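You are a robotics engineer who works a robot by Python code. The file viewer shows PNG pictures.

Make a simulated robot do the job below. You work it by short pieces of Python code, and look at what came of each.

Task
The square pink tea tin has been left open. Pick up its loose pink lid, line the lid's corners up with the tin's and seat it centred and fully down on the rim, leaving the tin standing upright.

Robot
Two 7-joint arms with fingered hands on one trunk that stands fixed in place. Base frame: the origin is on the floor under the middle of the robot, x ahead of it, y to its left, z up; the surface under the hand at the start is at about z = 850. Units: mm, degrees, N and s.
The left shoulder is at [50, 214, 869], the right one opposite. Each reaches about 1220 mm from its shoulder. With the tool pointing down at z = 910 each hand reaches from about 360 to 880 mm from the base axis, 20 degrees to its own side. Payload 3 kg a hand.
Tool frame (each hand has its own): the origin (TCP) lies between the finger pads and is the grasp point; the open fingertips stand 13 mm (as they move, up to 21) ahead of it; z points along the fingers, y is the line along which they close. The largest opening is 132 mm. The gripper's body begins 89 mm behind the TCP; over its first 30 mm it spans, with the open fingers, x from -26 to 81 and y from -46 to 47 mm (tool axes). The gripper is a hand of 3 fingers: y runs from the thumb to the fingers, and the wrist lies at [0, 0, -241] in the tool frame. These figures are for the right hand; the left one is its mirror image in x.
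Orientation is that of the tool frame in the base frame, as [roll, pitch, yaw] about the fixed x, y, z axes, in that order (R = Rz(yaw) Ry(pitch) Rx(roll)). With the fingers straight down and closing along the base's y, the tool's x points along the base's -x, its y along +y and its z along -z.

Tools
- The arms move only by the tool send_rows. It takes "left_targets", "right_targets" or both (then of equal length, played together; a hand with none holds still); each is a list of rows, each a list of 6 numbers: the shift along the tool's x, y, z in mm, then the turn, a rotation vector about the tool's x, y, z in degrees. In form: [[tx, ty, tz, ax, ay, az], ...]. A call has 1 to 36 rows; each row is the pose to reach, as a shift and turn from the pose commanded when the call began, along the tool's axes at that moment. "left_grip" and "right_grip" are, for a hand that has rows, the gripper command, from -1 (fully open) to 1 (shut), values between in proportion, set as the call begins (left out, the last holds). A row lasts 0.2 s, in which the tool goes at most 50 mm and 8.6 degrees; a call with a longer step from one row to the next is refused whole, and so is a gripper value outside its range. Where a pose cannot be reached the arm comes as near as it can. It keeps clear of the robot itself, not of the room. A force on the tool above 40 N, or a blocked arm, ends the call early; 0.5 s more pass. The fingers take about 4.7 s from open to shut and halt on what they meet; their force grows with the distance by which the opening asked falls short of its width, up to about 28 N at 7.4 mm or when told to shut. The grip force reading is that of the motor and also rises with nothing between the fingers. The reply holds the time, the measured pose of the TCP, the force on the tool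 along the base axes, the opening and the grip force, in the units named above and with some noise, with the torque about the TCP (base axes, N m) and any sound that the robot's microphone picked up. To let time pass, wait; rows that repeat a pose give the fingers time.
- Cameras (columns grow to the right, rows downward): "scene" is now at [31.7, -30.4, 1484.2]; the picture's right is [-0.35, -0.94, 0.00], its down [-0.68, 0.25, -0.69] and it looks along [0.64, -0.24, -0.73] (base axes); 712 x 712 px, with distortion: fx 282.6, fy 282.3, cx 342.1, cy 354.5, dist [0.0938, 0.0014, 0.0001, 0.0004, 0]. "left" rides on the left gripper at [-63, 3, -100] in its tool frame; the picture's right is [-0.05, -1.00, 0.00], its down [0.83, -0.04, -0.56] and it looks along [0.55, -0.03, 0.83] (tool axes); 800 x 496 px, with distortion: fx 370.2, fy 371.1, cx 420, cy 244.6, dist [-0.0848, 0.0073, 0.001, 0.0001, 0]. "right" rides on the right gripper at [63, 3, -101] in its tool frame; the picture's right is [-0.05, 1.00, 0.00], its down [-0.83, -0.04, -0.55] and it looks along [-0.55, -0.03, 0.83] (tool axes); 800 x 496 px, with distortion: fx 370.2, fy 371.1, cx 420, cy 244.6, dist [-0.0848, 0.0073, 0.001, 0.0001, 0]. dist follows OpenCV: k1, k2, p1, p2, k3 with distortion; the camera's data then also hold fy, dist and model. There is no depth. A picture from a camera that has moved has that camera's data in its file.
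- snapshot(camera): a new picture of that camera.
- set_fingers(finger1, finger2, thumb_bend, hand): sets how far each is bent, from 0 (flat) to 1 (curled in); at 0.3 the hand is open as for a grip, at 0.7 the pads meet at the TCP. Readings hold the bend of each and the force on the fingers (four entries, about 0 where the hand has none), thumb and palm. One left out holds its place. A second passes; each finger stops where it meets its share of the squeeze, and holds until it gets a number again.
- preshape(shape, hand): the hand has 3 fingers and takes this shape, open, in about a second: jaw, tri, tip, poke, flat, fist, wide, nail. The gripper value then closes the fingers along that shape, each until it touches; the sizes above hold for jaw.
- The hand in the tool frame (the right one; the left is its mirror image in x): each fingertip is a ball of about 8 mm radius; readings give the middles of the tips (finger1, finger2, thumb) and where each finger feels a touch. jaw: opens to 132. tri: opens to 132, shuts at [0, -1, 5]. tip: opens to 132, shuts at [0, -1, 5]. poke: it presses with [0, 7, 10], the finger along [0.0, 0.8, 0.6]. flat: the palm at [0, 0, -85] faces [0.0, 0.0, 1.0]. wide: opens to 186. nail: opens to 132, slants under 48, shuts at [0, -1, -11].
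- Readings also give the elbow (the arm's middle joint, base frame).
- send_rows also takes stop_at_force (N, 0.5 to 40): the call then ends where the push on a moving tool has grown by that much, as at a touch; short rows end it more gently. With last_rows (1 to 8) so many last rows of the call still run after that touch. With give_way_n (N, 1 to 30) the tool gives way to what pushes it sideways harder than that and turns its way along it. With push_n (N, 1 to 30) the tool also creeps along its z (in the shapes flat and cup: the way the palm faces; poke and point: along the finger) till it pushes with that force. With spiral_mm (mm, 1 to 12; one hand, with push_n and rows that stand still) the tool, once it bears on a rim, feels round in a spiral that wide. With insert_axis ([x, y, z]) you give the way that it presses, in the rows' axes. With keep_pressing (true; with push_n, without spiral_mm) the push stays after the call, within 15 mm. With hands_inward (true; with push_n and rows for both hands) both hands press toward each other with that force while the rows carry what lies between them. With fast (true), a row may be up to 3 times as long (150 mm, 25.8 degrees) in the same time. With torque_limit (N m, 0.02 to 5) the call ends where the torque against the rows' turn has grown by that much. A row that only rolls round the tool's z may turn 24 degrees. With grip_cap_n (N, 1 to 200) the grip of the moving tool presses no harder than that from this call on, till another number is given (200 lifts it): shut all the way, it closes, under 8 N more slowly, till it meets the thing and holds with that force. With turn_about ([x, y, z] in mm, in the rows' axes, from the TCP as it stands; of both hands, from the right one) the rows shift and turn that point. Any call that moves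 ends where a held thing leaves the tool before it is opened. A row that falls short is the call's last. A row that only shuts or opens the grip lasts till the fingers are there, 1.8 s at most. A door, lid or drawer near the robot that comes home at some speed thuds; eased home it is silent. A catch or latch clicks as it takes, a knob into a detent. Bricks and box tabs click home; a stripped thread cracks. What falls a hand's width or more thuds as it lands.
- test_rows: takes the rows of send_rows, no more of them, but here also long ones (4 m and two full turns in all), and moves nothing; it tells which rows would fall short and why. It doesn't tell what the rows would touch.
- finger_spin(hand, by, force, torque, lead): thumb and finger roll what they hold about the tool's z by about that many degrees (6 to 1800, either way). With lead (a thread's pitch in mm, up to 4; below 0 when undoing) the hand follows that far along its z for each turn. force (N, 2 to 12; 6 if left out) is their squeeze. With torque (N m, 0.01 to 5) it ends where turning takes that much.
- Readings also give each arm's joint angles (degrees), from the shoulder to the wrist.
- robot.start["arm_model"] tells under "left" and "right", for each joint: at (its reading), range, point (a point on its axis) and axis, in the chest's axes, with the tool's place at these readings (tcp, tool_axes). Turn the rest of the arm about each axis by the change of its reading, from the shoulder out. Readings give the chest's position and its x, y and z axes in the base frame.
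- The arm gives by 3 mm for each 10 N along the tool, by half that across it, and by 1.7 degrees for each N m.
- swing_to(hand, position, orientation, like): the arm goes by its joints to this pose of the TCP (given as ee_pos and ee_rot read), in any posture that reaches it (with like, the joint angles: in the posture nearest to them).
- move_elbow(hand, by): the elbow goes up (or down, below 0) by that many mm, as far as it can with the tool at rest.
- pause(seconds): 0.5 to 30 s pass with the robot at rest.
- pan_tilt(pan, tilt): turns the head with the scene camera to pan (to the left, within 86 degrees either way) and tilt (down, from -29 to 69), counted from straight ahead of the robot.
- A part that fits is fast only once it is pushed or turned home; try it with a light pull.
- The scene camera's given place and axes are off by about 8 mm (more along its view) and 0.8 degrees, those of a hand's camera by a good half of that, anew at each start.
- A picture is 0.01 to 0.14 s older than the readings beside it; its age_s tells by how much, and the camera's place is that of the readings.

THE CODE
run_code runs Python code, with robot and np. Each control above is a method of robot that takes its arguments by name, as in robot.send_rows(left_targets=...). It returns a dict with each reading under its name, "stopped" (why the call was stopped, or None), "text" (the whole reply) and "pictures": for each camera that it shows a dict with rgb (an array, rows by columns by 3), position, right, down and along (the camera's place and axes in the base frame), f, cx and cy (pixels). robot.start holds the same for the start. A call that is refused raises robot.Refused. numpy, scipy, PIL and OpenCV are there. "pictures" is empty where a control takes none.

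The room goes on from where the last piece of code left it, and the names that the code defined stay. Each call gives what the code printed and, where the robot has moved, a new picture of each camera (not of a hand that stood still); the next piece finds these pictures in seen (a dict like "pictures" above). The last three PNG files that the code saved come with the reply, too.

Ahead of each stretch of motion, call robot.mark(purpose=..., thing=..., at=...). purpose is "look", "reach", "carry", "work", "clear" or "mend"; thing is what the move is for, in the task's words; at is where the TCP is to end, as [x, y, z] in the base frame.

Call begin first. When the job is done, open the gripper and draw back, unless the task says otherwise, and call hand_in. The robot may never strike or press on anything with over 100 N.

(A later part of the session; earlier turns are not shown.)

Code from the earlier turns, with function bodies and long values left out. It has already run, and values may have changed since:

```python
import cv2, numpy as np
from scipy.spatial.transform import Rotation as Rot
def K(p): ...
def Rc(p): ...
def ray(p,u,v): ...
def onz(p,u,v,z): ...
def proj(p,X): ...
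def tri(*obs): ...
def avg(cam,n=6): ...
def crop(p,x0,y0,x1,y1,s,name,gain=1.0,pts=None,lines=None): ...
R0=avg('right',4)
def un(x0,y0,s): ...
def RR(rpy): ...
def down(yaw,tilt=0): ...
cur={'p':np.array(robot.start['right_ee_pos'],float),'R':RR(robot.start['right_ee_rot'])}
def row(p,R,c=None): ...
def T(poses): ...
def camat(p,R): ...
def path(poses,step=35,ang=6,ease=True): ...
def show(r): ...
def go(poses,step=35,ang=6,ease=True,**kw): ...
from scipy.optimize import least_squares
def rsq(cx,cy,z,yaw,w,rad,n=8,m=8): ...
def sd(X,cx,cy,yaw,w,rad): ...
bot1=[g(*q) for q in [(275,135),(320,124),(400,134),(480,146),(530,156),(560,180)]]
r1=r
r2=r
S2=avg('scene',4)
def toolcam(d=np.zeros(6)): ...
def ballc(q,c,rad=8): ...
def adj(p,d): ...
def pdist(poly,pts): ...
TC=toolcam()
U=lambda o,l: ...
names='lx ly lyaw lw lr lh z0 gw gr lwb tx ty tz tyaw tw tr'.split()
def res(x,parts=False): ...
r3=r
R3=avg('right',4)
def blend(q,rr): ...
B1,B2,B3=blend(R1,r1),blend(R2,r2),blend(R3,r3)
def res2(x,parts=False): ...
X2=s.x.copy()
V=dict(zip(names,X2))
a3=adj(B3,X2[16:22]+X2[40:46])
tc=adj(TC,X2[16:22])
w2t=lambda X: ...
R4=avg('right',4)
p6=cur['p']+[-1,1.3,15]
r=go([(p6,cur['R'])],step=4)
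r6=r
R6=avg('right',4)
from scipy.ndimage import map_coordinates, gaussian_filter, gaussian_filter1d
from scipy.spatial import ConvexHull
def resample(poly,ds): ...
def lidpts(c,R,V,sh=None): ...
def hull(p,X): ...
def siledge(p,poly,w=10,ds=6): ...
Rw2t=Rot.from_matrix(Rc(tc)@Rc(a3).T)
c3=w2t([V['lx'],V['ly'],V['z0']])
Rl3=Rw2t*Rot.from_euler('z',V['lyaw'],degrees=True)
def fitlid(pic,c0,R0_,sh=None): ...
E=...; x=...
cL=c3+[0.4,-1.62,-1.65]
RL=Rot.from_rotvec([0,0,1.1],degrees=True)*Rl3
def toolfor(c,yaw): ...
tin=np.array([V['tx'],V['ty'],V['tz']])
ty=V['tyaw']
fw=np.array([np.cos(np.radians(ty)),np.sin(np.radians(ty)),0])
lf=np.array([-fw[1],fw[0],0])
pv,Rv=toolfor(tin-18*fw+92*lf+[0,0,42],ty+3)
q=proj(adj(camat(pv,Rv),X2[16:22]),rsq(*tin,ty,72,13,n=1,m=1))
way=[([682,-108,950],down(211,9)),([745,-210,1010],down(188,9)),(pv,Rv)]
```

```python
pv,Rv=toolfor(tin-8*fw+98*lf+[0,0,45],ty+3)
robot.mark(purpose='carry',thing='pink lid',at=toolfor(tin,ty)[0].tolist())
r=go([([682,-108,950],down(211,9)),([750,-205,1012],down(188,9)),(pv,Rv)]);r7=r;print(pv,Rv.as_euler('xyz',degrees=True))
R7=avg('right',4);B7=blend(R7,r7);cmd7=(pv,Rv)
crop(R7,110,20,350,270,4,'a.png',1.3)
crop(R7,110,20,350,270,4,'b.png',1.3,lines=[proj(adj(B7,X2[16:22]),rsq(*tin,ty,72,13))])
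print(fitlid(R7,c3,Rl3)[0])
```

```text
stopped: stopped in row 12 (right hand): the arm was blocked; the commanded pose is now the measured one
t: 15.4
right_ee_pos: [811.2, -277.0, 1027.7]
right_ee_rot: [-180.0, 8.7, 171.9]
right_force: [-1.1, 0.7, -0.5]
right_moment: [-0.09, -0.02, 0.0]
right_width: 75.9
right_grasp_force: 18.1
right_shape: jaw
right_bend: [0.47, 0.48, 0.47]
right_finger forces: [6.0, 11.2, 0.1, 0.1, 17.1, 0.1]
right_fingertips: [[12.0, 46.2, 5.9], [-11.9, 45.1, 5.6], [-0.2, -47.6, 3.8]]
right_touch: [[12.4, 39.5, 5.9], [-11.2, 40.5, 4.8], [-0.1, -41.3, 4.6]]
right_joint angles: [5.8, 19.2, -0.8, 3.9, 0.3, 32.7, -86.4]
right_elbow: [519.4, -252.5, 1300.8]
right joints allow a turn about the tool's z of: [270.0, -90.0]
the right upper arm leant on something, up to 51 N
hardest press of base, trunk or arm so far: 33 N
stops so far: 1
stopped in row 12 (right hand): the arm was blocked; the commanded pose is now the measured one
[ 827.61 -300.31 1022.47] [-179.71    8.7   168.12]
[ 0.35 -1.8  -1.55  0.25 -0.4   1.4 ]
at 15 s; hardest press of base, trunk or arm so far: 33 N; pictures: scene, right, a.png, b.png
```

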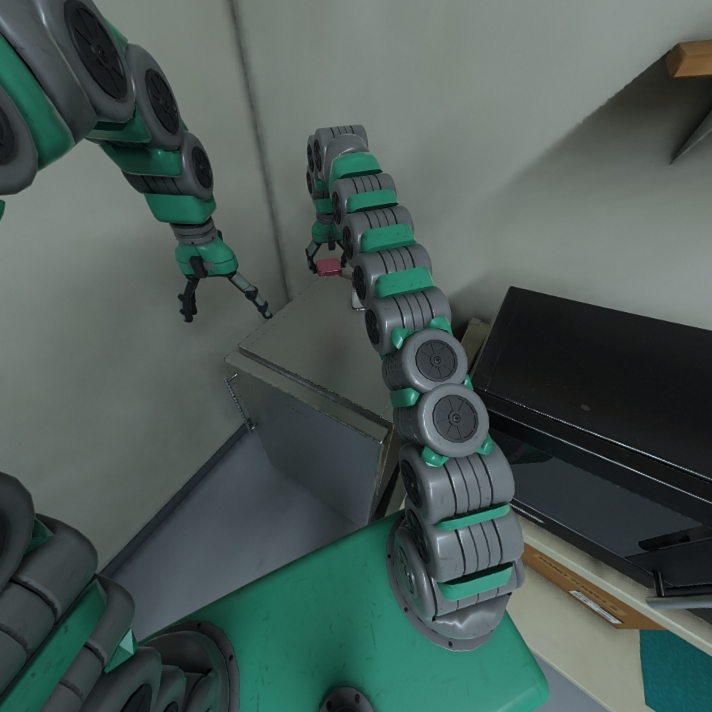

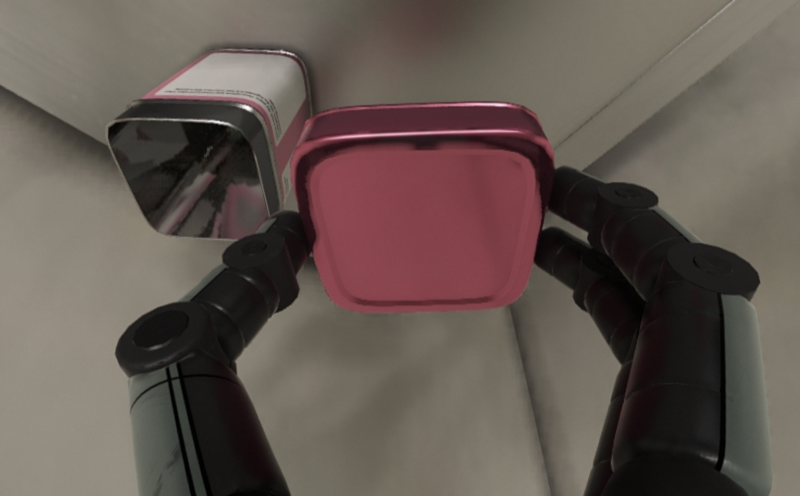

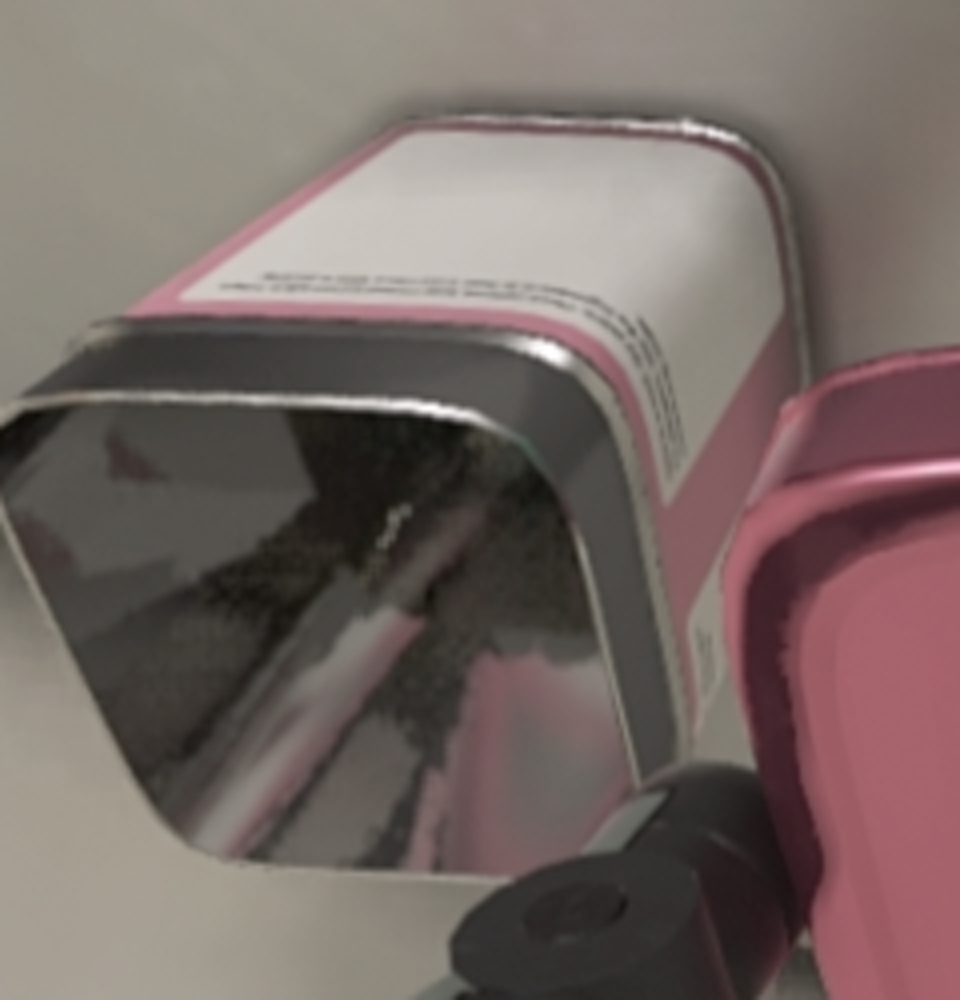

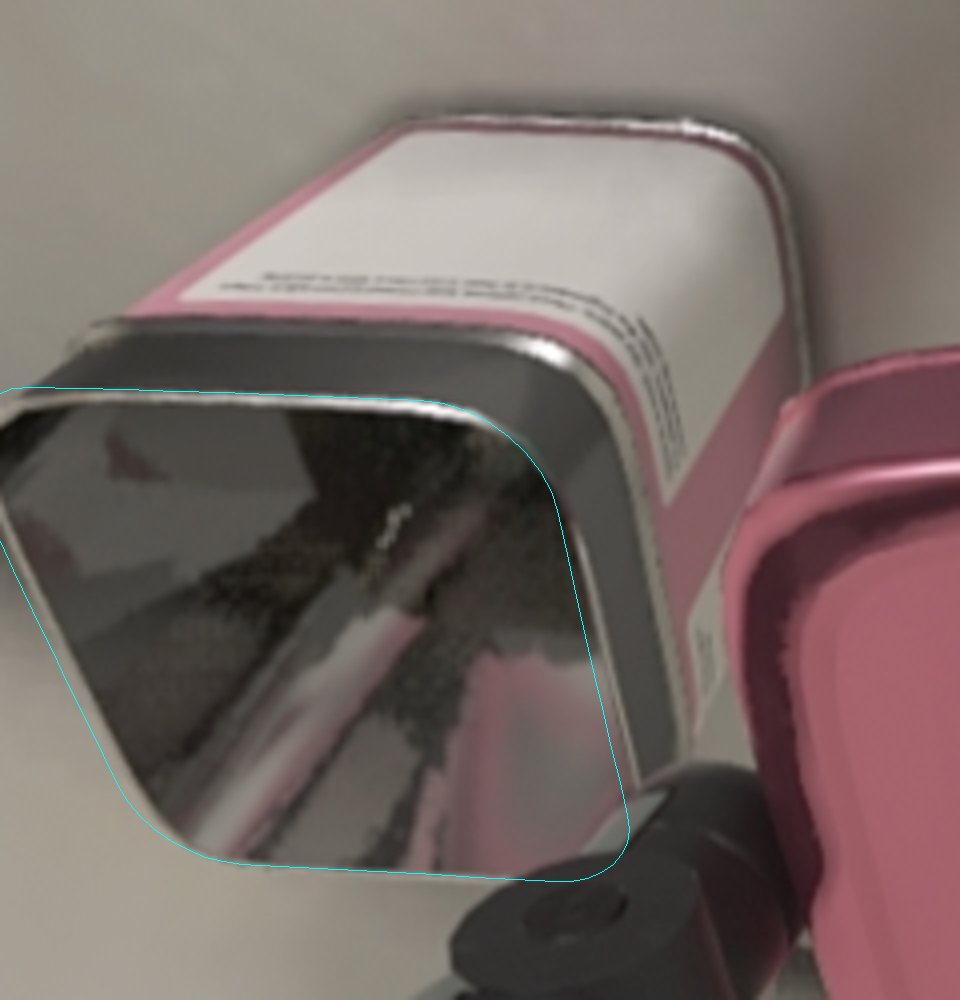

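```python
S7=avg('scene',6)
print(r1['pictures'].keys())
crop(S7,360,250,712,660,3,'a.png',1.9)
crop(S2,360,250,712,660,3,'b.png',1.9)
crop(R0,0,0,500,280,2,'c.png',1.7)
```

```text
dict_keys([])
at 15 s; hardest press of base, trunk or arm so far: 33 N; pictures: a.png, b.png, c.png
```

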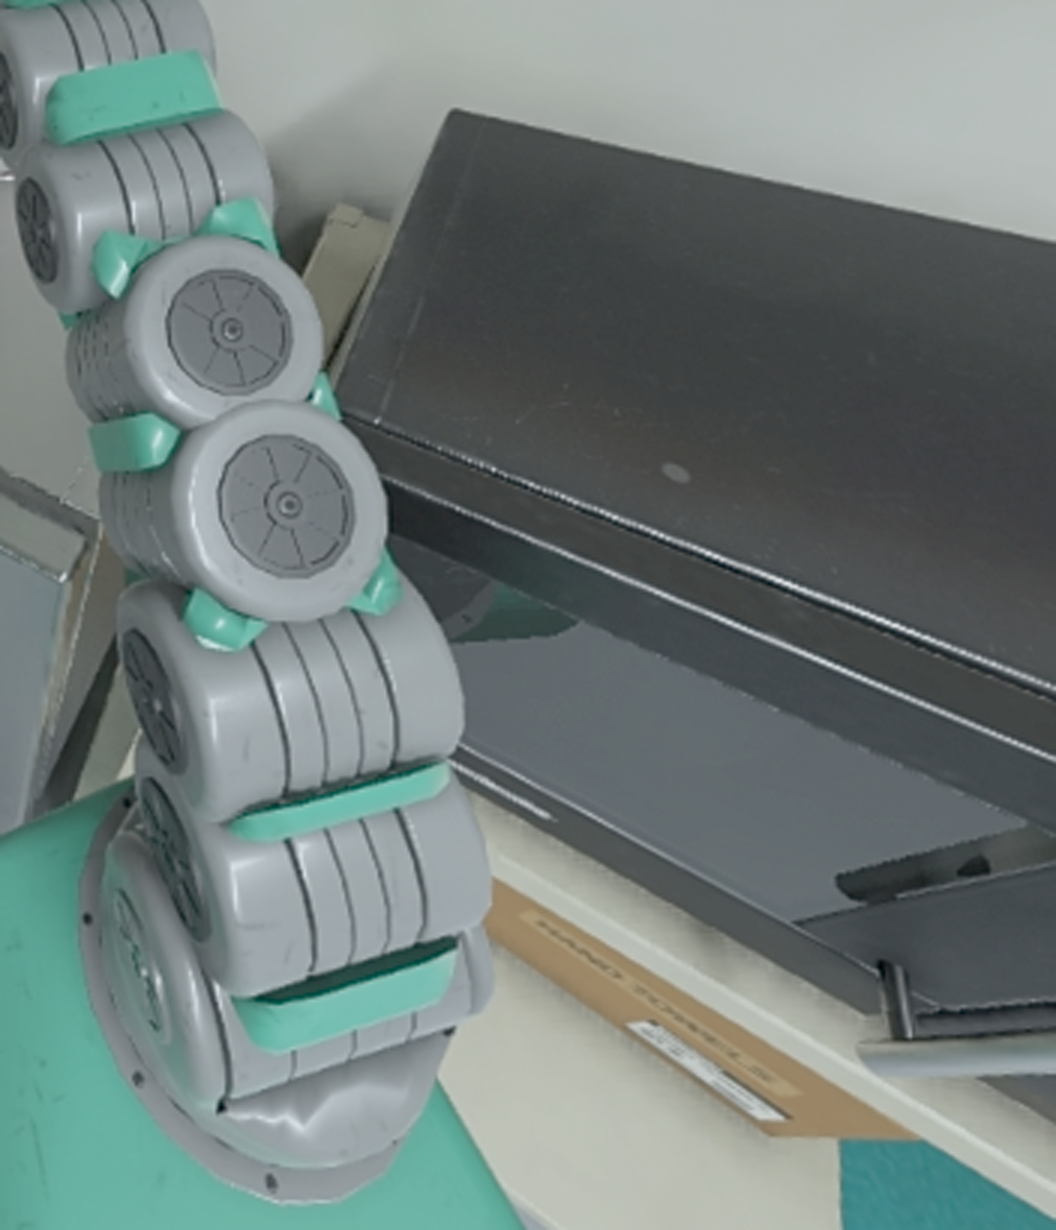

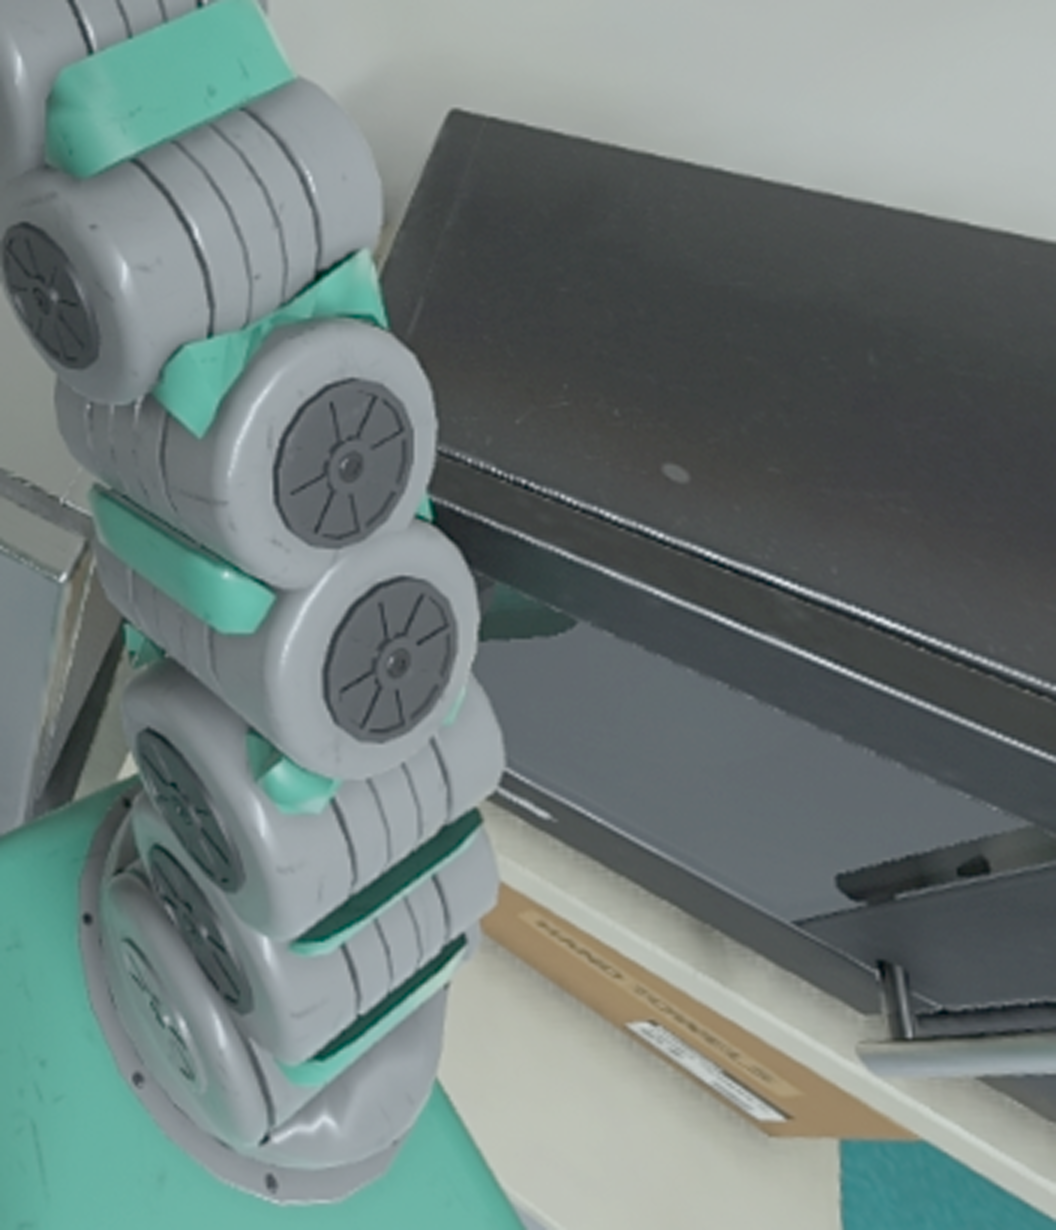

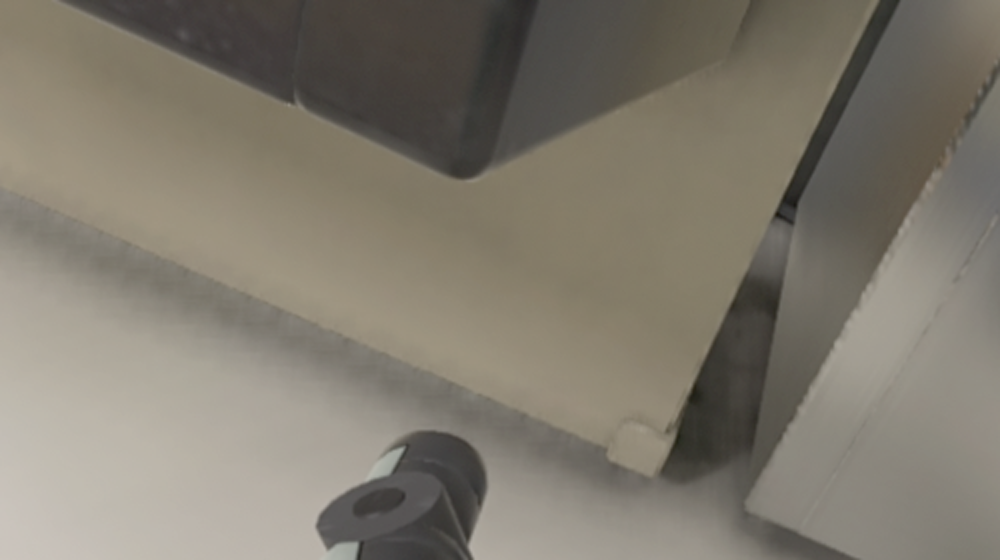

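```python
sA=adj(S7,X2[22:28]);r0=adj(blend(R0,robot.start),X2[16:22]);g=un(360,250,3)
Cb,e=tri((sA,*g(452,108)),(r0,235,88));print(Cb,e)
print('table corner',tri((sA,*g(335,203)),(r0,328,238)))
for z in [Cb[2]-15,Cb[2],Cb[2]+15]:
    a,b=onz(sA,*g(450,110),z),onz(sA,*g(335,395),z);c,dd=onz(sA,*g(390,480),z),onz(sA,*g(1050,760),z)
    t=np.linalg.solve(np.c_[(b-a)[:2],(c-dd)[:2]],(c-a)[:2]);F=a+t[0]*(b-a);print(a,b,c,dd,'corner',F,proj(sA,F))
g2=[(232,330),(290,503),(35,228),(160,702),(178,860),(137,975)]
for q in g2:
    dv=ray(sA,*g(*q));print(q,[ (sA['position']+dv*t).round() for t in (300,350,400,450,500,550)])
```

```text
[ 415.47 -573.83 1116.87] [array([ 0., -0.]), array([0.3, 0. ])]
table corner (array([ 588.66, -713.97,  853.12]), [array([0.5, 0.2]), array([1.2, 0.6])])
[ 429.6  -592.61 1101.87] [ 230.98 -336.88 1101.87] [ 176.33 -326.55 1101.87] [   0.36 -462.82 1101.87] corner [ 205.45 -304.   1101.87] [[464.56 398.97]]
[ 413.98 -570.67 1116.87] [ 223.09 -324.89 1116.87] [ 170.57 -314.96 1116.87] [   1.44 -445.93 1116.87] corner [ 198.55 -293.29 1116.87] [[464.56 398.97]]
[ 398.36 -548.73 1131.87] [ 215.2  -312.91 1131.87] [ 164.81 -303.38 1131.87] [   2.53 -429.04 1131.87] corner [ 191.65 -282.59 1131.87] [[464.56 398.97]]
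(232, 330) [array([ 174., -184., 1276.]), array([ 198., -210., 1241.]), array([ 222., -236., 1205.]), array([ 246., -262., 1170.]), array([ 270., -288., 1135.]), array([ 295., -314., 1100.])]
(290, 503) [array([ 124., -180., 1247.]), array([ 140., -205., 1207.]), array([ 156., -231., 1167.]), array([ 172., -256., 1126.]), array([ 188., -281., 1086.]), array([ 204., -306., 1046.])]
(35, 228) [array([ 228., -137., 1292.]), array([ 262., -155., 1259.]), array([ 295., -173., 1226.]), array([ 328., -191., 1194.]), array([ 362., -209., 1161.]), array([ 395., -227., 1128.])]
(160, 702) [array([  95., -123., 1210.]), array([ 106., -139., 1164.]), array([ 118., -154., 1118.]), array([ 129., -170., 1072.]), array([ 140., -186., 1026.]), array([ 151., -201.,  980.])]
(178, 860) [array([  60., -109., 1200.]), array([  66., -122., 1152.]), array([  71., -136., 1104.]), array([  76., -149., 1056.]), array([  82., -163., 1008.]), array([  87., -176.,  961.])]
(137, 975) [array([  43.,  -87., 1193.]), array([  46.,  -97., 1144.]), array([  49., -106., 1095.]), array([  51., -116., 1046.]), array([  54., -126.,  997.]), array([  56., -135.,  948.])]
at 15 s; hardest press of base, trunk or arm so far: 33 N; pictures: none, as the robot has not moved
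```

```python
def Rx_(a): a=np.radians(a);c,s=np.cos(a),np.sin(a);return np.array([[1,0,0],[0,c,-s],[0,s,c]])
def Ry_(a): a=np.radians(a);c,s=np.cos(a),np.sin(a);return np.array([[c,0,s],[0,1,0],[-s,0,c]])
def Rz_(a): a=np.radians(a);c,s=np.cos(a),np.sin(a);return np.array([[c,-s,0],[s,c,0],[0,0,1]])
def fk(q,L):
    l0,a,l1,b,l2,c,l3,d,l4=L;p=np.array([50,-213.8,869.]);R=Rz_(-q[0]);H=[]
    for l,fn,ang,ax in [(l0,Ry_,q[1],1),(a,Ry_,q[1],1),(a,Ry_,q[1],1),(l1,Rx_,q[2],0),(b,Rx_,q[2],0),(l2,Ry_,q[3],1),(c,Ry_,q[3],1),(c,Ry_,q[3],1),(c,Ry_,q[3],1)]:
        p=p+R[:,2]*l;H.append((p,R[:,ax]));R=R@fn(ang)
    R=R@Rz_(q[4])
    for l in [l3,d,d]:
        p=p+R[:,2]*l;H.append((p,R[:,1]));R=R@Ry_(q[5])
    p=p+R[:,2]*l4;R=R@Rz_(q[6]+90)
    return p,R,H
am=robot.start['arm_model']['right'];ap=np.array(am['point'])+[0,0,954]
RD=[robot.start,r1,r2,r3,r6,r7]
def rr_(L):
    p,R,H=fk(am['at'],L);Hp=np.array([h[0] for h in H])
    o=[(p-np.array(am['tcp'])-[0,0,954])*5,(Hp[:3].mean(0)-ap[1])*5,(Hp[3:5].mean(0)-ap[2])*5,(Hp[5:9].mean(0)-ap[3])*5,(Hp[9:].mean(0)-ap[5])*.01]
    for r in RD:
        p,R,H=fk(r['right_joint angles'],L);Hp=np.array([h[0] for h in H]);o+=[p-r['right_ee_pos'],Hp[5:9].mean(0)-r['right_elbow']]
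    return np.r_[np.concatenate(o),(L-L0)*.01]
L0=np.array([150,75,70,70,70,65,120,60,200.])
s=least_squares(rr_,L0);L=s.x;print(L);print(s.fun[:-9].reshape(-1,3))
for r in RD: print((Rot.from_matrix(fk(r['right_joint angles'],L)[1]).inv()*RR(r['right_ee_rot'])).as_rotvec(degrees=True))
```

```text
[  73.23  150.74  -36.57  105.24  -65.84  207.61 -172.57  113.71  322.53]
[[-34.11  -8.21 -13.8 ]
 [-13.82   9.56 -59.52]
 [-90.73  67.8   49.38]
 [-22.12  31.2   -5.48]
 [ -0.66   0.42   1.6 ]
 [ -6.95  -1.18  -0.56]
 [ -4.53   4.73  -0.88]
 [ 25.82  12.19  29.47]
 [  1.25  -7.26  -2.57]
 [ 53.06  27.64  41.5 ]
 [-12.97  -2.98   2.61]
 [ 68.76  33.12  43.78]
 [-14.85  -8.01   1.6 ]
 [ 63.5   32.25  42.05]
 [-15.46  -6.54   0.65]
 [ 15.16  -1.87 -49.83]
 [-45.46   3.94  39.24]]
[ 0.13  0.16 -0.09]
[ 0.04 -0.08  0.06]
[0.07 0.09 0.03]
[-0.04  0.17  0.16]
[ 0.01 -0.06  0.09]
[0.   0.01 0.18]
at 15 s; hardest press of base, trunk or arm so far: 33 N; pictures: none, as the robot has not moved
```

```python
def rr_(L):
    p,R,H=fk(am['at'],L);Hp=np.array([h[0] for h in H])
    o=[(p-np.array(am['tcp'])-[0,0,954])*5,(Hp[2]-ap[1])*5,(Hp[4]-ap[2])*5,(Hp[8]-ap[3])*5,(Hp[11]-ap[5])*5]
    for r in RD:
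        p,R,H=fk(r['right_joint angles'],L);Hp=np.array([h[0] for h in H]);o+=[p-r['right_ee_pos'],Hp[8]-r['right_elbow']]
    return np.r_[np.concatenate(o),(L-L0)*.01]
L0=np.array([80,75,70,70,70,65,120,60,241.])
s=least_squares(rr_,L0);L=s.x;print(L);print(np.abs(s.fun[:-9]).reshape(-1,3).max(1))
q7=np.array(r7['right_joint angles']);p,R,H=fk(q7,L)
for h in H: print(h[0].round(),h[1])
def cyl(c,ax,rad,hl):
    a=np.cross(ax,[0.3,0.2,1]);a/=np.linalg.norm(a);b=np.cross(ax,a);t=np.linspace(0,2*np.pi,40)[:,None]
    return [c+s*hl*ax+rad*(np.cos(t)*a+np.sin(t)*b) for s in(-1,1)]
Fm=np.array([198.5,-293.3,1117]);em1=np.array([0.613,-0.790,0]);em2=np.array([-0.790,-0.613,0])
box=[np.linspace(Fm,Fm+350*em1,10),np.linspace(Fm,Fm+250*em2,10),np.linspace(Fm,Fm-[0,0,260],10)]
crop(S7,330,200,600,660,3,'a.png',1.6,lines=[proj(sA,c) for h in H[:7] for c in cyl(*h,43,43)]+[proj(sA,b) for b in box],pts=[proj(sA,h[0]+s*43*h[1])[0] for h in H[:7] for s in (-1,1)])
```

```text
[ 85.25  75.65  77.59  73.9   75.3   75.91 141.11  75.74 241.43]
[0.45 0.14 0.28 0.51 0.18 2.43 1.57 0.65 1.12 0.87 2.1  1.55 1.41 0.38
 1.69 2.08 0.87]
[  50. -214.  954.] [0.1  0.99 0.  ]
[  75. -216. 1026.] [0.1  0.99 0.  ]
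[ 122. -221. 1085.] [0.1  0.99 0.  ]
[ 187. -228. 1127.] [ 0.53 -0.05 -0.84]
[ 249. -233. 1166.] [ 0.53 -0.05 -0.84]
[ 312. -237. 1206.] [ 0.08  1.   -0.01]
[ 379. -242. 1243.] [ 0.08  1.   -0.01]
[ 448. -247. 1274.] [ 0.08  1.   -0.01]
[ 519. -252. 1301.] [ 0.08  1.   -0.01]
[ 653. -262. 1342.] [ 0.08  1.   -0.01]
[ 726. -268. 1321.] [ 0.08  1.   -0.01]
[ 776. -272. 1264.] [ 0.08  1.   -0.01]
at 15 s; hardest press of base, trunk or arm so far: 33 N; pictures: a.png
```

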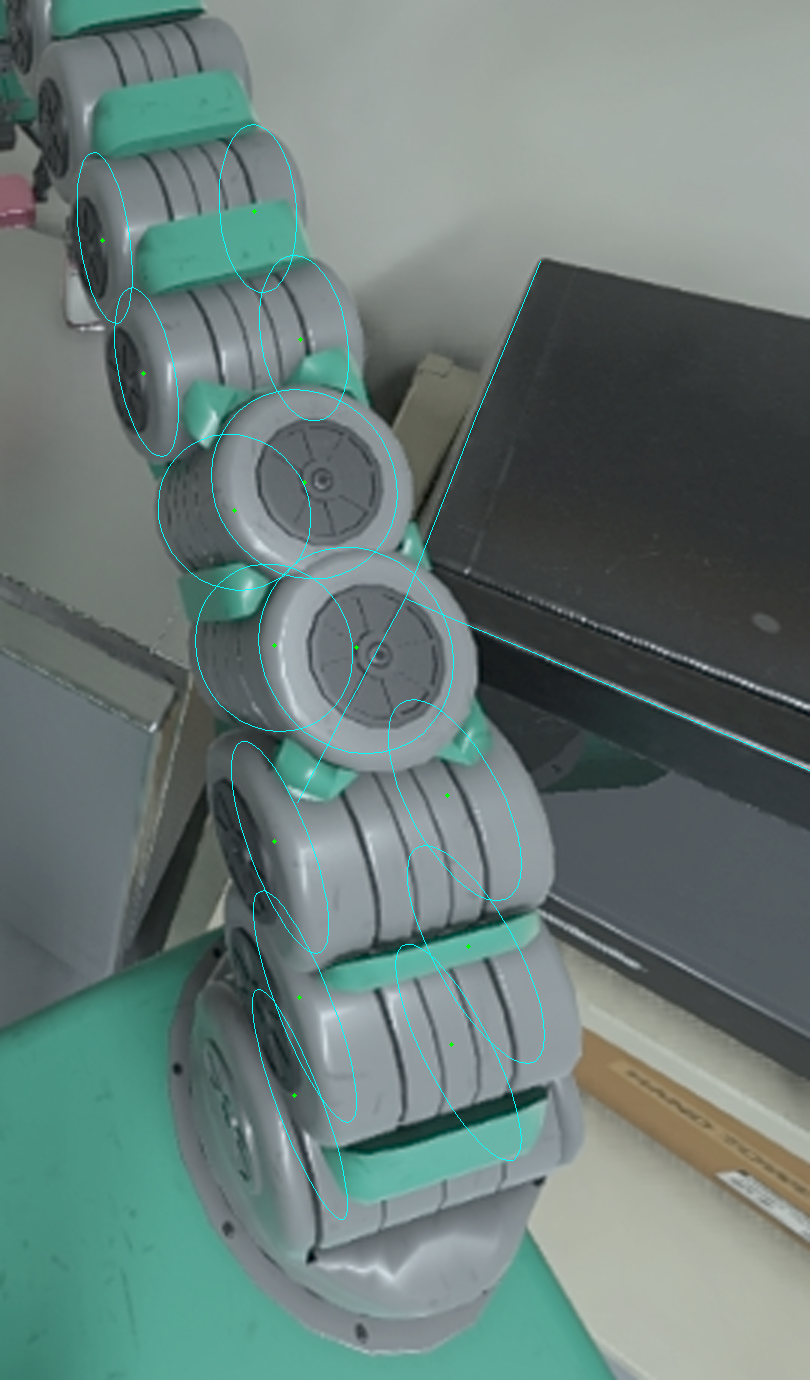

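```python
lo,hi=np.array(am['range']).T
def boxd(X):
    v=X-Fm;c=np.c_[v@em1,v@em2,-v[:,2]];return np.linalg.norm(np.maximum(np.maximum(-c,c-[355,500,265]),0),axis=1)
def clear(q):
    p,R,H=fk(q,L);Hp=np.array([h[0] for h in H]+[p]);X=np.concatenate([np.linspace(a,b,12) for a,b in zip(Hp[:-1],Hp[1:])]);return boxd(X).min()
def ik(p,R,q1,q0):
    Rm=R.as_matrix()
    def f(x):
        a,b,_=fk(np.r_[q1,x],L);return np.r_[a-p,Rot.from_matrix(b.T@Rm).as_rotvec(degrees=True)*5]
    s=least_squares(f,np.clip(q0[1:],lo[1:]+.01,hi[1:]-.01),bounds=(lo[1:],hi[1:]));return np.r_[q1,s.x],np.abs(s.fun).max()
print('past',[round(clear(r['right_joint angles'])) for r in RD])
for nm,(p,R) in [('now',(cur['p'],cur['R'])),('tin+25',toolfor(tin+[0,0,25],ty)),('tin-15',toolfor(tin-[0,0,15],ty))]:
    print(nm);q=q7.copy()
    for q1 in [14,10,6,2,-2,-6,-10,-15,-20,-25]:
        q,e=ik(p,R,q1,q);print(q.round(1),round(e,1),'clear',round(clear(q)),'elbow',fk(q,L)[2][8][0].round())
```

```text
past [69, 128, 120, 113, 114, 67]
now
[ 14.   19.4  -5.8   3.3   5.5  33.2 -84.3] 0.0 clear 47 elbow [ 518. -260. 1299.]
[ 10.   19.2  -3.4   3.7   3.   32.9 -85.3] 0.0 clear 57 elbow [ 518. -256. 1301.]
[  6.   19.2  -0.9   3.9   0.4  32.8 -86.2] 0.0 clear 66 elbow [ 518. -252. 1302.]
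[  2.   19.2   1.5   3.8  -2.2  32.8 -87.1] 0.0 clear 76 elbow [ 518. -248. 1302.]
[ -2.   19.3   4.    3.6  -4.7  33.  -88. ] 0.0 clear 85 elbow [ 519. -244. 1301.]
[ -6.   19.4   6.4   3.2  -7.2  33.2 -89.1] 0.0 clear 95 elbow [ 519. -240. 1298.]
[-10.   19.7   8.8   2.5  -9.4  33.7 -90.2] 0.0 clear 104 elbow [ 520. -235. 1293.]
[-15.   20.2  11.7   1.1 -11.7  34.5 -92.1] 0.0 clear 115 elbow [ 523. -227. 1284.]
[-20.   21.4  14.6  -1.1 -13.   36.1 -94.5] 0.0 clear 125 elbow [ 527. -217. 1269.]
[-25.   23.8  17.7  -5.3 -11.6  38.9 -97.9] 1.7 clear 135 elbow [ 535. -203. 1238.]
tin+25
[ 14.   20.5  -0.4   2.9  -0.1  32.7 -88.4] 0.0 clear 43 elbow [ 522. -326. 1278.]
[ 10.   20.6   2.1   2.8  -2.4  32.8 -89.4] 0.0 clear 53 elbow [ 523. -322. 1277.]
[  6.   20.7   4.5   2.5  -4.7  33.  -90.5] 0.0 clear 63 elbow [ 525. -317. 1275.]
[  2.   20.9   7.    1.9  -6.7  33.4 -91.7] 0.0 clear 73 elbow [ 527. -312. 1271.]
[ -2.   21.3   9.4   1.   -8.5  34.  -93.1] 0.0 clear 84 elbow [ 529. -307. 1265.]
[ -6.   22.   11.8  -0.4  -9.7  34.9 -94.8] 0.0 clear 95 elbow [ 532. -300. 1255.]
[-10.   23.5  14.3  -3.1  -9.6  36.8 -97. ] 0.0 clear 104 elbow [ 539. -292. 1236.]
[-15.   24.8  17.4  -5.3  -9.3  38.2 -99.3] 3.5 clear 115 elbow [ 541. -282. 1218.]
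[ -20.    24.5   20.3   -5.2  -11.    37.5 -100.7] 8.4 clear 126 elbow [ 534. -272. 1218.]
[ -25.    24.1   23.1   -5.   -12.9   36.7 -102. ] 13.9 clear 135 elbow [ 526. -262. 1218.]
tin-15
[ 14.   20.1  -0.4   5.5  -0.1  29.8 -88.3] 0.0 clear 44 elbow [ 523. -327. 1269.]
[ 10.   20.1   2.2   5.4  -2.6  29.8 -89.2] 0.0 clear 54 elbow [ 524. -323. 1269.]
[  6.   20.2   4.7   5.1  -5.   29.9 -90.1] 0.0 clear 63 elbow [ 525. -319. 1267.]
[  2.   20.3   7.3   4.7  -7.2  30.2 -91.1] 0.0 clear 73 elbow [ 526. -315. 1264.]
[ -2.   20.6   9.8   4.   -9.2  30.7 -92.2] 0.0 clear 83 elbow [ 527. -310. 1259.]
[ -6.   21.   12.2   3.1 -10.9  31.3 -93.5] 0.0 clear 94 elbow [ 528. -305. 1253.]
[-10.   21.5  14.6   1.8 -12.   32.1 -95.2] 0.0 clear 104 elbow [ 531. -298. 1244.]
[-15.   22.9  17.6  -0.8 -11.9  33.9 -97.7] 0.0 clear 115 elbow [ 536. -288. 1226.]
[ -20.    25.8   21.1   -5.2   -8.3   37.  -100.8] 2.1 clear 125 elbow [ 543. -276. 1191.]
[ -25.    25.4   24.    -5.1   -9.8   36.3 -102.1] 7.9 clear 135 elbow [ 535. -266. 1191.]
at 15 s; hardest press of base, trunk or arm so far: 33 N; pictures: none, as the robot has not moved
```

```python
o7=(110,20,4)
rim7=U(o7,[(30,406),(90,396),(200,397),(300,401),(400,407),(460,415),(505,436),(545,475),(575,530),(598,620),(620,710),(636,778),(480,878),(380,872),(280,865),(220,858),(180,838),(145,795),(100,712),(50,608),(8,520)])
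bot7=U(o7,[(430,117),(520,113),(620,117),(700,121),(745,138),(778,178),(797,250),(808,340)])
sho7=U(o7,[(140,318),(250,318),(400,322),(500,328),(560,342),(605,380),(635,435),(660,540),(680,640)])
def res3(x,parts=False):
    o=res2(x[:46],True);d=x[16:22];e=x[46:52];hs,ws=x[52:54]
    lx,ly,lyaw,lw,lr,lh,z0,gw,gr,lwb,tx,ty,tz,tyaw,tw,tr=x[:16]
    a=adj(B7,d+e)
    o['r7']=pdist(proj(a,rsq(tx,ty,tz,tyaw,tw,tr)),rim7)/.7
    o['b7']=pdist(proj(a,rsq(tx,ty,z0+.5,tyaw,ws+1,tr+(ws+1-tw)/2)),bot7)/.8
    o['tb']=pdist(proj(adj(B1,d+x[28:34]),rsq(tx,ty,z0+.5,tyaw,ws+1,tr+(ws+1-tw)/2)),bot1)/1.
    o['s7']=pdist(proj(a,rsq(tx,ty,tz-hs,tyaw,ws,tr+(ws-tw)/2)),sho7)/.8
    o['p7']=np.r_[e[:3]/.55,e[3:]/.08,(ws-76)/2,(lw-76.2)/.6]
    return o if parts else np.concatenate(list(o.values()))
s=least_squares(res3,np.r_[X2,np.zeros(6),16,75]);sg=np.sqrt(np.diag(np.linalg.inv(s.jac.T@s.jac)))
for n,a,b in zip(names,s.x,sg):print(n,round(a,2),round(b,2),end=' | ')
print(s.x[16:22],s.x[46:],sg[52:]);print({k:round(float(np.sqrt((v**2).mean())),2) for k,v in res3(s.x,True).items()})
X3=s.x.copy();V=dict(zip(names,X3));dC=X3[16:22]
a3=adj(B3,dC+X3[40:46]);tc=adj(TC,dC);Rw2t=Rot.from_matrix(Rc(tc)@Rc(a3).T)
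c3=w2t([V['lx'],V['ly'],V['z0']]);Rl3=Rw2t*Rot.from_euler('z',V['lyaw'],degrees=True)
f3,f6,f7=[fitlid(q,c3,Rl3)[0] for q in (R3,R6,R7)];print(f3,f6,f7)
dl=(f6+f7)/2-f3;cL=c3+dl[:3];RL=Rot.from_rotvec([0,0,dl[5]],degrees=True)*Rl3;print(cL)
tin=np.array([V['tx'],V['ty'],V['tz']]);ty=V['tyaw']
pA,RA=toolfor(tin+[0,0,24],ty);qA,e=ik(pA,RA,-7.5,q7);print(pA,RA.as_euler('xyz',degrees=True),qA,e)
for t in np.linspace(0,1,9):
    q=q7+t*(qA-q7);p,R,H=fk(q,L);print(p.round(1),round(clear(q)))
tr=robot.test_rows(right_targets=[row(pA,RA)]);print(tr.keys(),tr['text'])
```

```text
lx 669.12 0.85 | ly -80.0 0.78 | lyaw 37.98 0.22 | lw 76.09 0.34 | lr 13.42 0.35 | lh 17.12 0.47 | z0 848.33 1.22 | gw 63.41 0.31 | gr 11.58 0.41 | lwb 77.9 0.51 | tx 810.72 1.13 | ty -397.17 0.86 | tz 961.1 1.19 | tyaw -15.23 0.33 | tw 72.33 0.37 | tr 14.87 0.5 | [-2.3  -0.7  -2.91  0.19  0.15  0.08] [-0.25  0.19 -0.29 -0.03 -0.02  0.   21.44 75.01] [0.94 1.03]
{'t1': 0.79, 'b1': 0.53, 'g1': 0.55, 't2': 0.69, 'b2': 0.63, 'g2': 0.67, 't3': 0.92, 'b3': 0.83, 'g3': 0.88, 'ls': 0.38, 'r1': 0.48, 'rs': 0.41, 'tb': 0.47, 'tips': 0.29, 'pr': 0.59, 'r7': 0.7, 'b7': 0.59, 's7': 0.64, 'p7': 0.37}
[-0.01 -0.08 -0.05  0.37 -0.01  0.21] [ 0.38 -1.7  -1.71  0.39  0.    1.2 ] [ 0.34 -1.8  -1.55  0.24 -0.46  1.4 ]
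[ 1.99 -0.57 15.31]
[ 810.55 -396.46 1000.53] [-179.71    8.69  165.76] [ -7.5   22.84  12.72  -1.7   -9.33  35.78 -96.3 ] 2.5011104298755527e-12
[ 811.9 -277.1 1025.6] 67
[ 816.4 -288.9 1025.7] 70
[ 819.7 -301.8 1024.6] 73
[ 821.7 -315.8 1022.4] 77
[ 822.4 -330.7 1019.3] 81
[ 821.7 -346.3 1015.4] 86
[ 819.5 -362.6 1010.8] 90
[ 815.8 -379.3 1005.8] 94
[ 810.6 -396.5 1000.5] 98
dict_keys(['stopped', 'text', 'every row is in reach', 'right fingertips at the last pose, as now bent (base frame)', 'pictures']) every row is in reach
right fingertips at the last pose, as now bent (base frame): [[812.0, -350.0, 993.0], [835.0, -356.0, 998.0], [800.0, -444.0, 997.0]]
at 15 s; hardest press of base, trunk or arm so far: 33 N; pictures: scene
```

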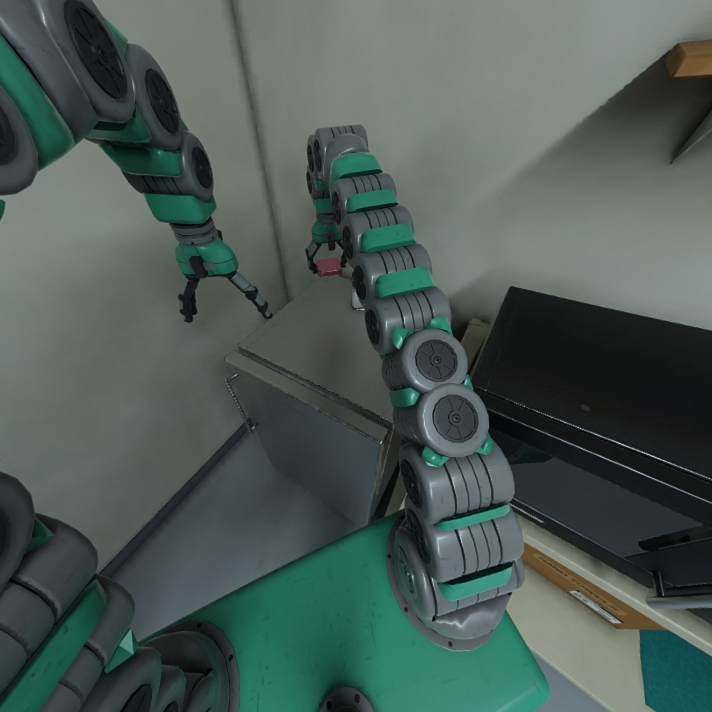

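```python
robot.mark(purpose='carry',thing='pink lid',at=pA.tolist())
r=robot.swing_to(hand='right',position=pA.tolist(),orientation=RA.as_euler('xyz',degrees=True).tolist(),like=qA.tolist());show(r);r8=r
if r['stopped']: cur['p']=np.array(r['right_ee_pos'],float); cur['R']=RR(r['right_ee_rot'])
else: cur['p'],cur['R']=pA,RA
print('clear',clear(r['right_joint angles']))
R8=avg('right',4);B8=blend(R8,r8)
crop(R8,280,30,570,190,4,'a.png',1.3)
crop(R8,280,30,570,190,4,'b.png',1.3,lines=[proj(adj(B8,dC),rsq(*tin,ty,V['tw'],V['tr']))])
print(fitlid(R8,c3,Rl3)[0])
```

```text
stopped: None
t: 17.0
right_ee_pos: [811.5, -395.8, 1001.1]
right_ee_rot: [-179.6, 8.6, 165.8]
right_force: [-0.3, 0.1, -0.1]
right_moment: [-0.01, 0.02, -0.03]
right_width: 75.9
right_grasp_force: 17.4
right_shape: jaw
right_bend: [0.47, 0.48, 0.47]
right_finger forces: [6.1, 11.3, 0.0, 0.1, 17.2, 0.0]
right_fingertips: [[12.0, 46.2, 5.9], [-11.9, 45.1, 5.6], [-0.2, -47.6, 3.8]]
right_touch: [[12.9, 40.9, 5.9], [-10.9, 40.4, 4.0], [0.3, -41.5, 4.0]]
right_joint angles: [-5.5, 22.1, 11.4, -0.4, -9.3, 34.8, -95.2]
right_elbow: [532.3, -301.1, 1253.9]
hardest press of base, trunk or arm so far: 33 N
stops so far: 1
clear 93.3650003066422
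[ 0.34 -1.75 -1.59 -0.03 -0.51  1.59]
at 17 s; hardest press of base, trunk or arm so far: 33 N; pictures: scene, right, a.png, b.png
```

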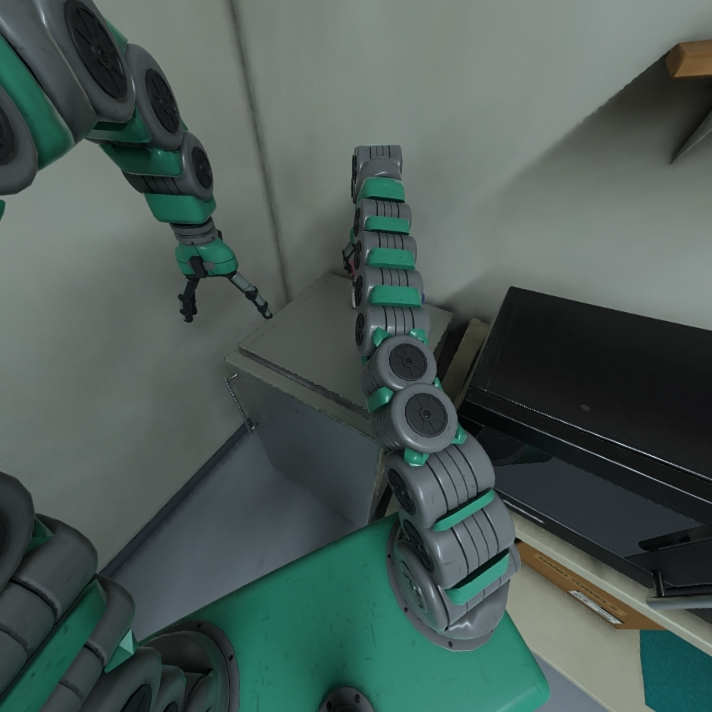

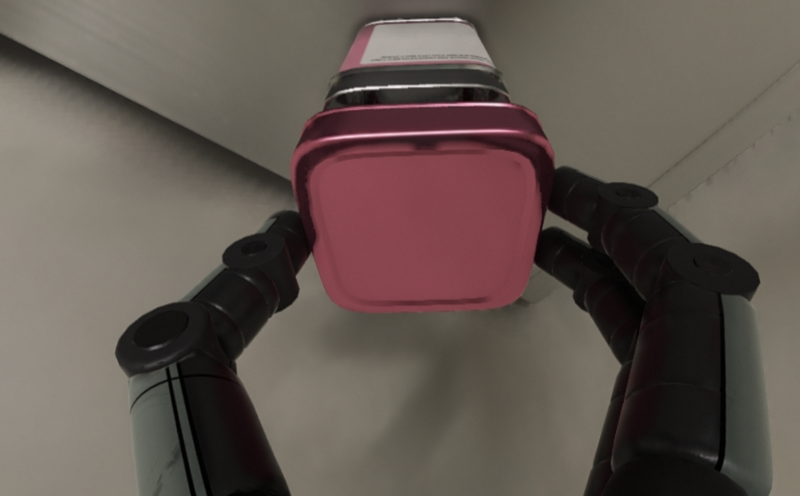

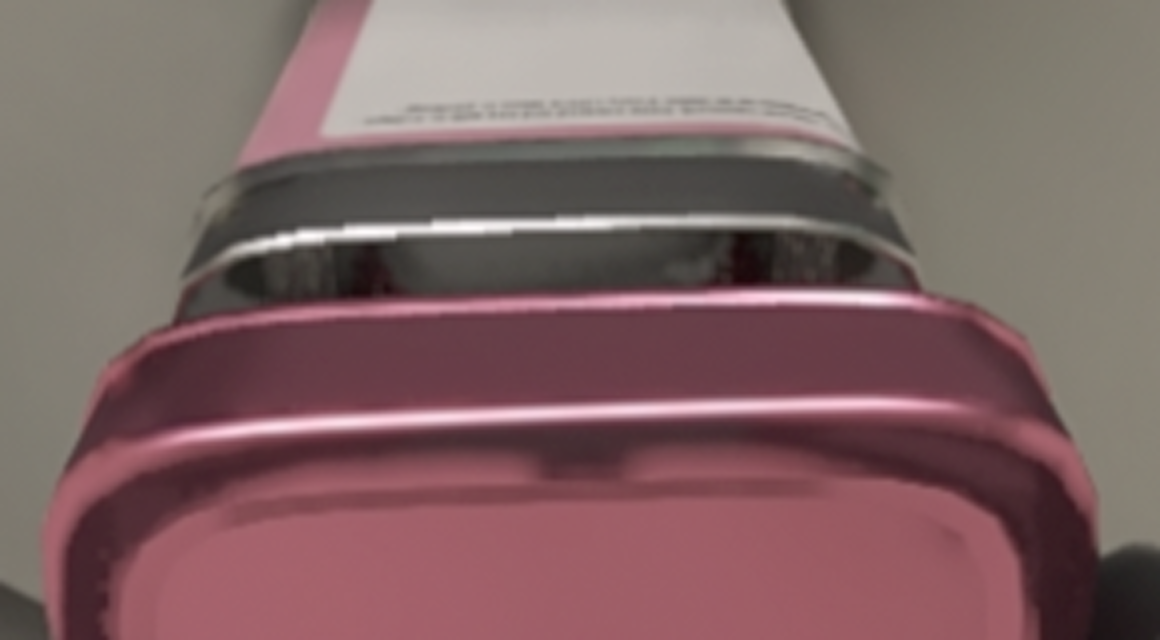

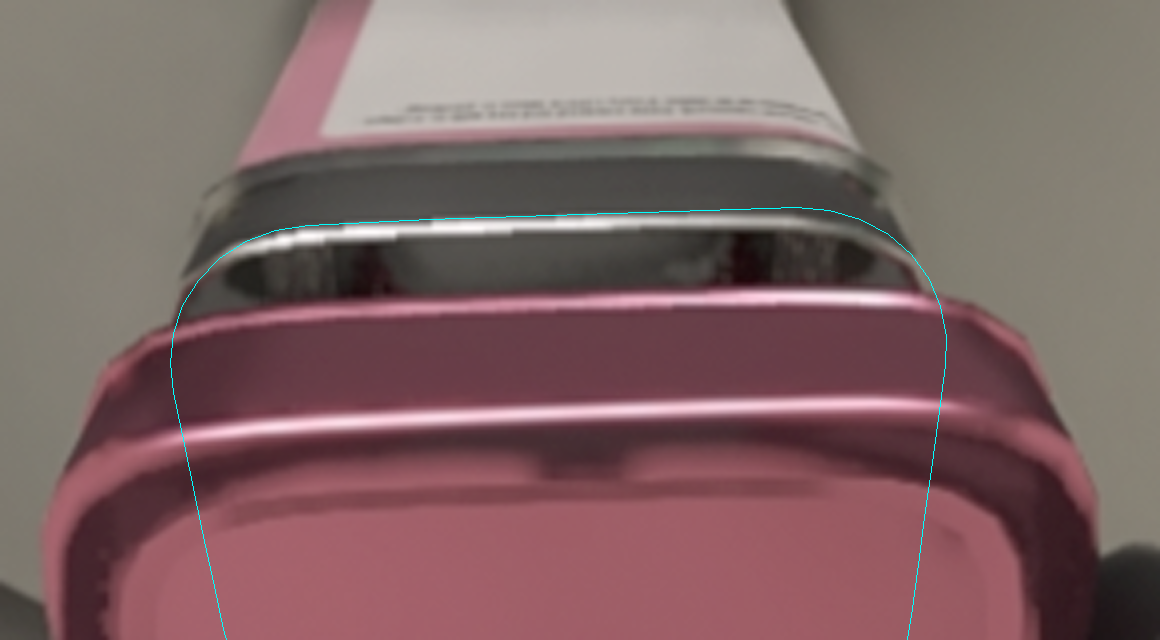

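```python
o8=(280,30,4)
rim8=U(o8,[(180,305),(195,281),(235,253),(300,238),(380,232),(480,226),(580,222),(680,220),(770,221),(820,227),(865,241),(900,262),(920,285)])
sho8=U(o8,[(210,190),(245,168),(310,149),(420,143),(550,137),(700,134),(790,136),(850,149),(888,178)])
def res4(x,parts=False):
    o=res3(x[:54],True);d=x[16:22];e=x[54:60];hs,ws=x[52:54]
    lx,ly,lyaw,lw,lr,lh,z0,gw,gr,lwb,tx,ty,tz,tyaw,tw,tr=x[:16]
    a=adj(B8,d+e)
    o['r8']=pdist(proj(a,rsq(tx,ty,tz,tyaw,tw,tr)),rim8)/.7
    o['s8']=pdist(proj(a,rsq(tx,ty,tz-hs,tyaw,ws,tr+(ws-tw)/2)),sho8)/.8
    o['p8']=np.r_[e[:3]/.55,e[3:]/.08]
    return o if parts else np.concatenate(list(o.values()))
s=least_squares(res4,np.r_[X3,np.zeros(6)]);sg=np.sqrt(np.diag(np.linalg.inv(s.jac.T@s.jac)))
for n,a,b in zip(names,s.x,sg):print(n,round(a,2),round(b,2),end=' | ')
print(s.x[16:22],s.x[46:]);print({k:round(float(np.sqrt((v**2).mean())),2) for k,v in res4(s.x,True).items()})
X4=s.x.copy();V=dict(zip(names,X4));dC=X4[16:22]
a3=adj(B3,dC+X4[40:46]);tc=adj(TC,dC);Rw2t=Rot.from_matrix(Rc(tc)@Rc(a3).T)
c3=w2t([V['lx'],V['ly'],V['z0']]);Rl3=Rw2t*Rot.from_euler('z',V['lyaw'],degrees=True)
f3,f6,f7,f8=[fitlid(q,c3,Rl3)[0] for q in (R3,R6,R7,R8)];print(f3,f6,f7,f8)
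dl=(f6+f7+f8)/3-f3;cL=c3+dl[:3];RL=Rot.from_rotvec([0,0,dl[5]],degrees=True)*Rl3;print(cL)
tin=np.array([V['tx'],V['ty'],V['tz']]);ty=V['tyaw']
a8=adj(B8,dC+X4[54:60]);Rt2w=Rot.from_matrix(Rc(a8)@Rc(tc).T)
lidw=a8['position']+Rt2w.apply(cL-tc['position']);lidR=Rt2w*RL
print('lid - tin',lidw-tin,'lid rpy',lidR.as_euler('xyz',degrees=True),'tin yaw',ty)
crop(R8,280,5,570,190,4,'b.png',1.3,lines=[proj(a8,rsq(*tin,ty,V['tw'],V['tr'])),proj(a8,rsq(*tin[:2],V['z0'],ty,76,16)),hull(tc,lidpts(cL,RL,V))])
```

```text
lx 668.8 0.83 | ly -80.32 0.74 | lyaw 37.92 0.2 | lw 76.04 0.34 | lr 13.46 0.35 | lh 16.99 0.46 | z0 848.76 1.21 | gw 63.35 0.31 | gr 11.57 0.41 | lwb 77.91 0.51 | tx 811.25 0.95 | ty -398.05 0.66 | tz 960.28 1.11 | tyaw -15.48 0.24 | tw 72.67 0.33 | tr 14.28 0.34 | [-2.31 -0.76 -3.24  0.22  0.13  0.14] [-0.18  0.64 -0.23 -0.04 -0.01  0.01 19.54 77.06  0.16 -0.46  0.07  0.02
  0.02 -0.02]
{'t1': 0.79, 'b1': 0.53, 'g1': 0.54, 't2': 0.69, 'b2': 0.63, 'g2': 0.67, 't3': 0.9, 'b3': 0.82, 'g3': 0.88, 'ls': 0.38, 'r1': 0.48, 'rs': 0.42, 'tb': 0.71, 'tips': 0.25, 'pr': 0.6, 'r7': 0.77, 'b7': 0.8, 's7': 0.74, 'p7': 0.53, 'r8': 0.87, 's8': 0.96, 'p8': 0.41}
[ 0.01 -0.08 -0.06  0.33  0.01  0.19] [ 0.39 -1.69 -1.71  0.37  0.02  1.21] [ 0.34 -1.8  -1.55  0.2  -0.45  1.4 ] [ 0.34 -1.74 -1.59 -0.05 -0.49  1.56]
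[ 2.3  -0.59 14.93]
lid - tin [-0.41  1.77 24.62] lid rpy [ -0.14   0.1  -15.31] tin yaw -15.476467414993525
at 17 s; hardest press of base, trunk or arm so far: 33 N; pictures: b.png
```

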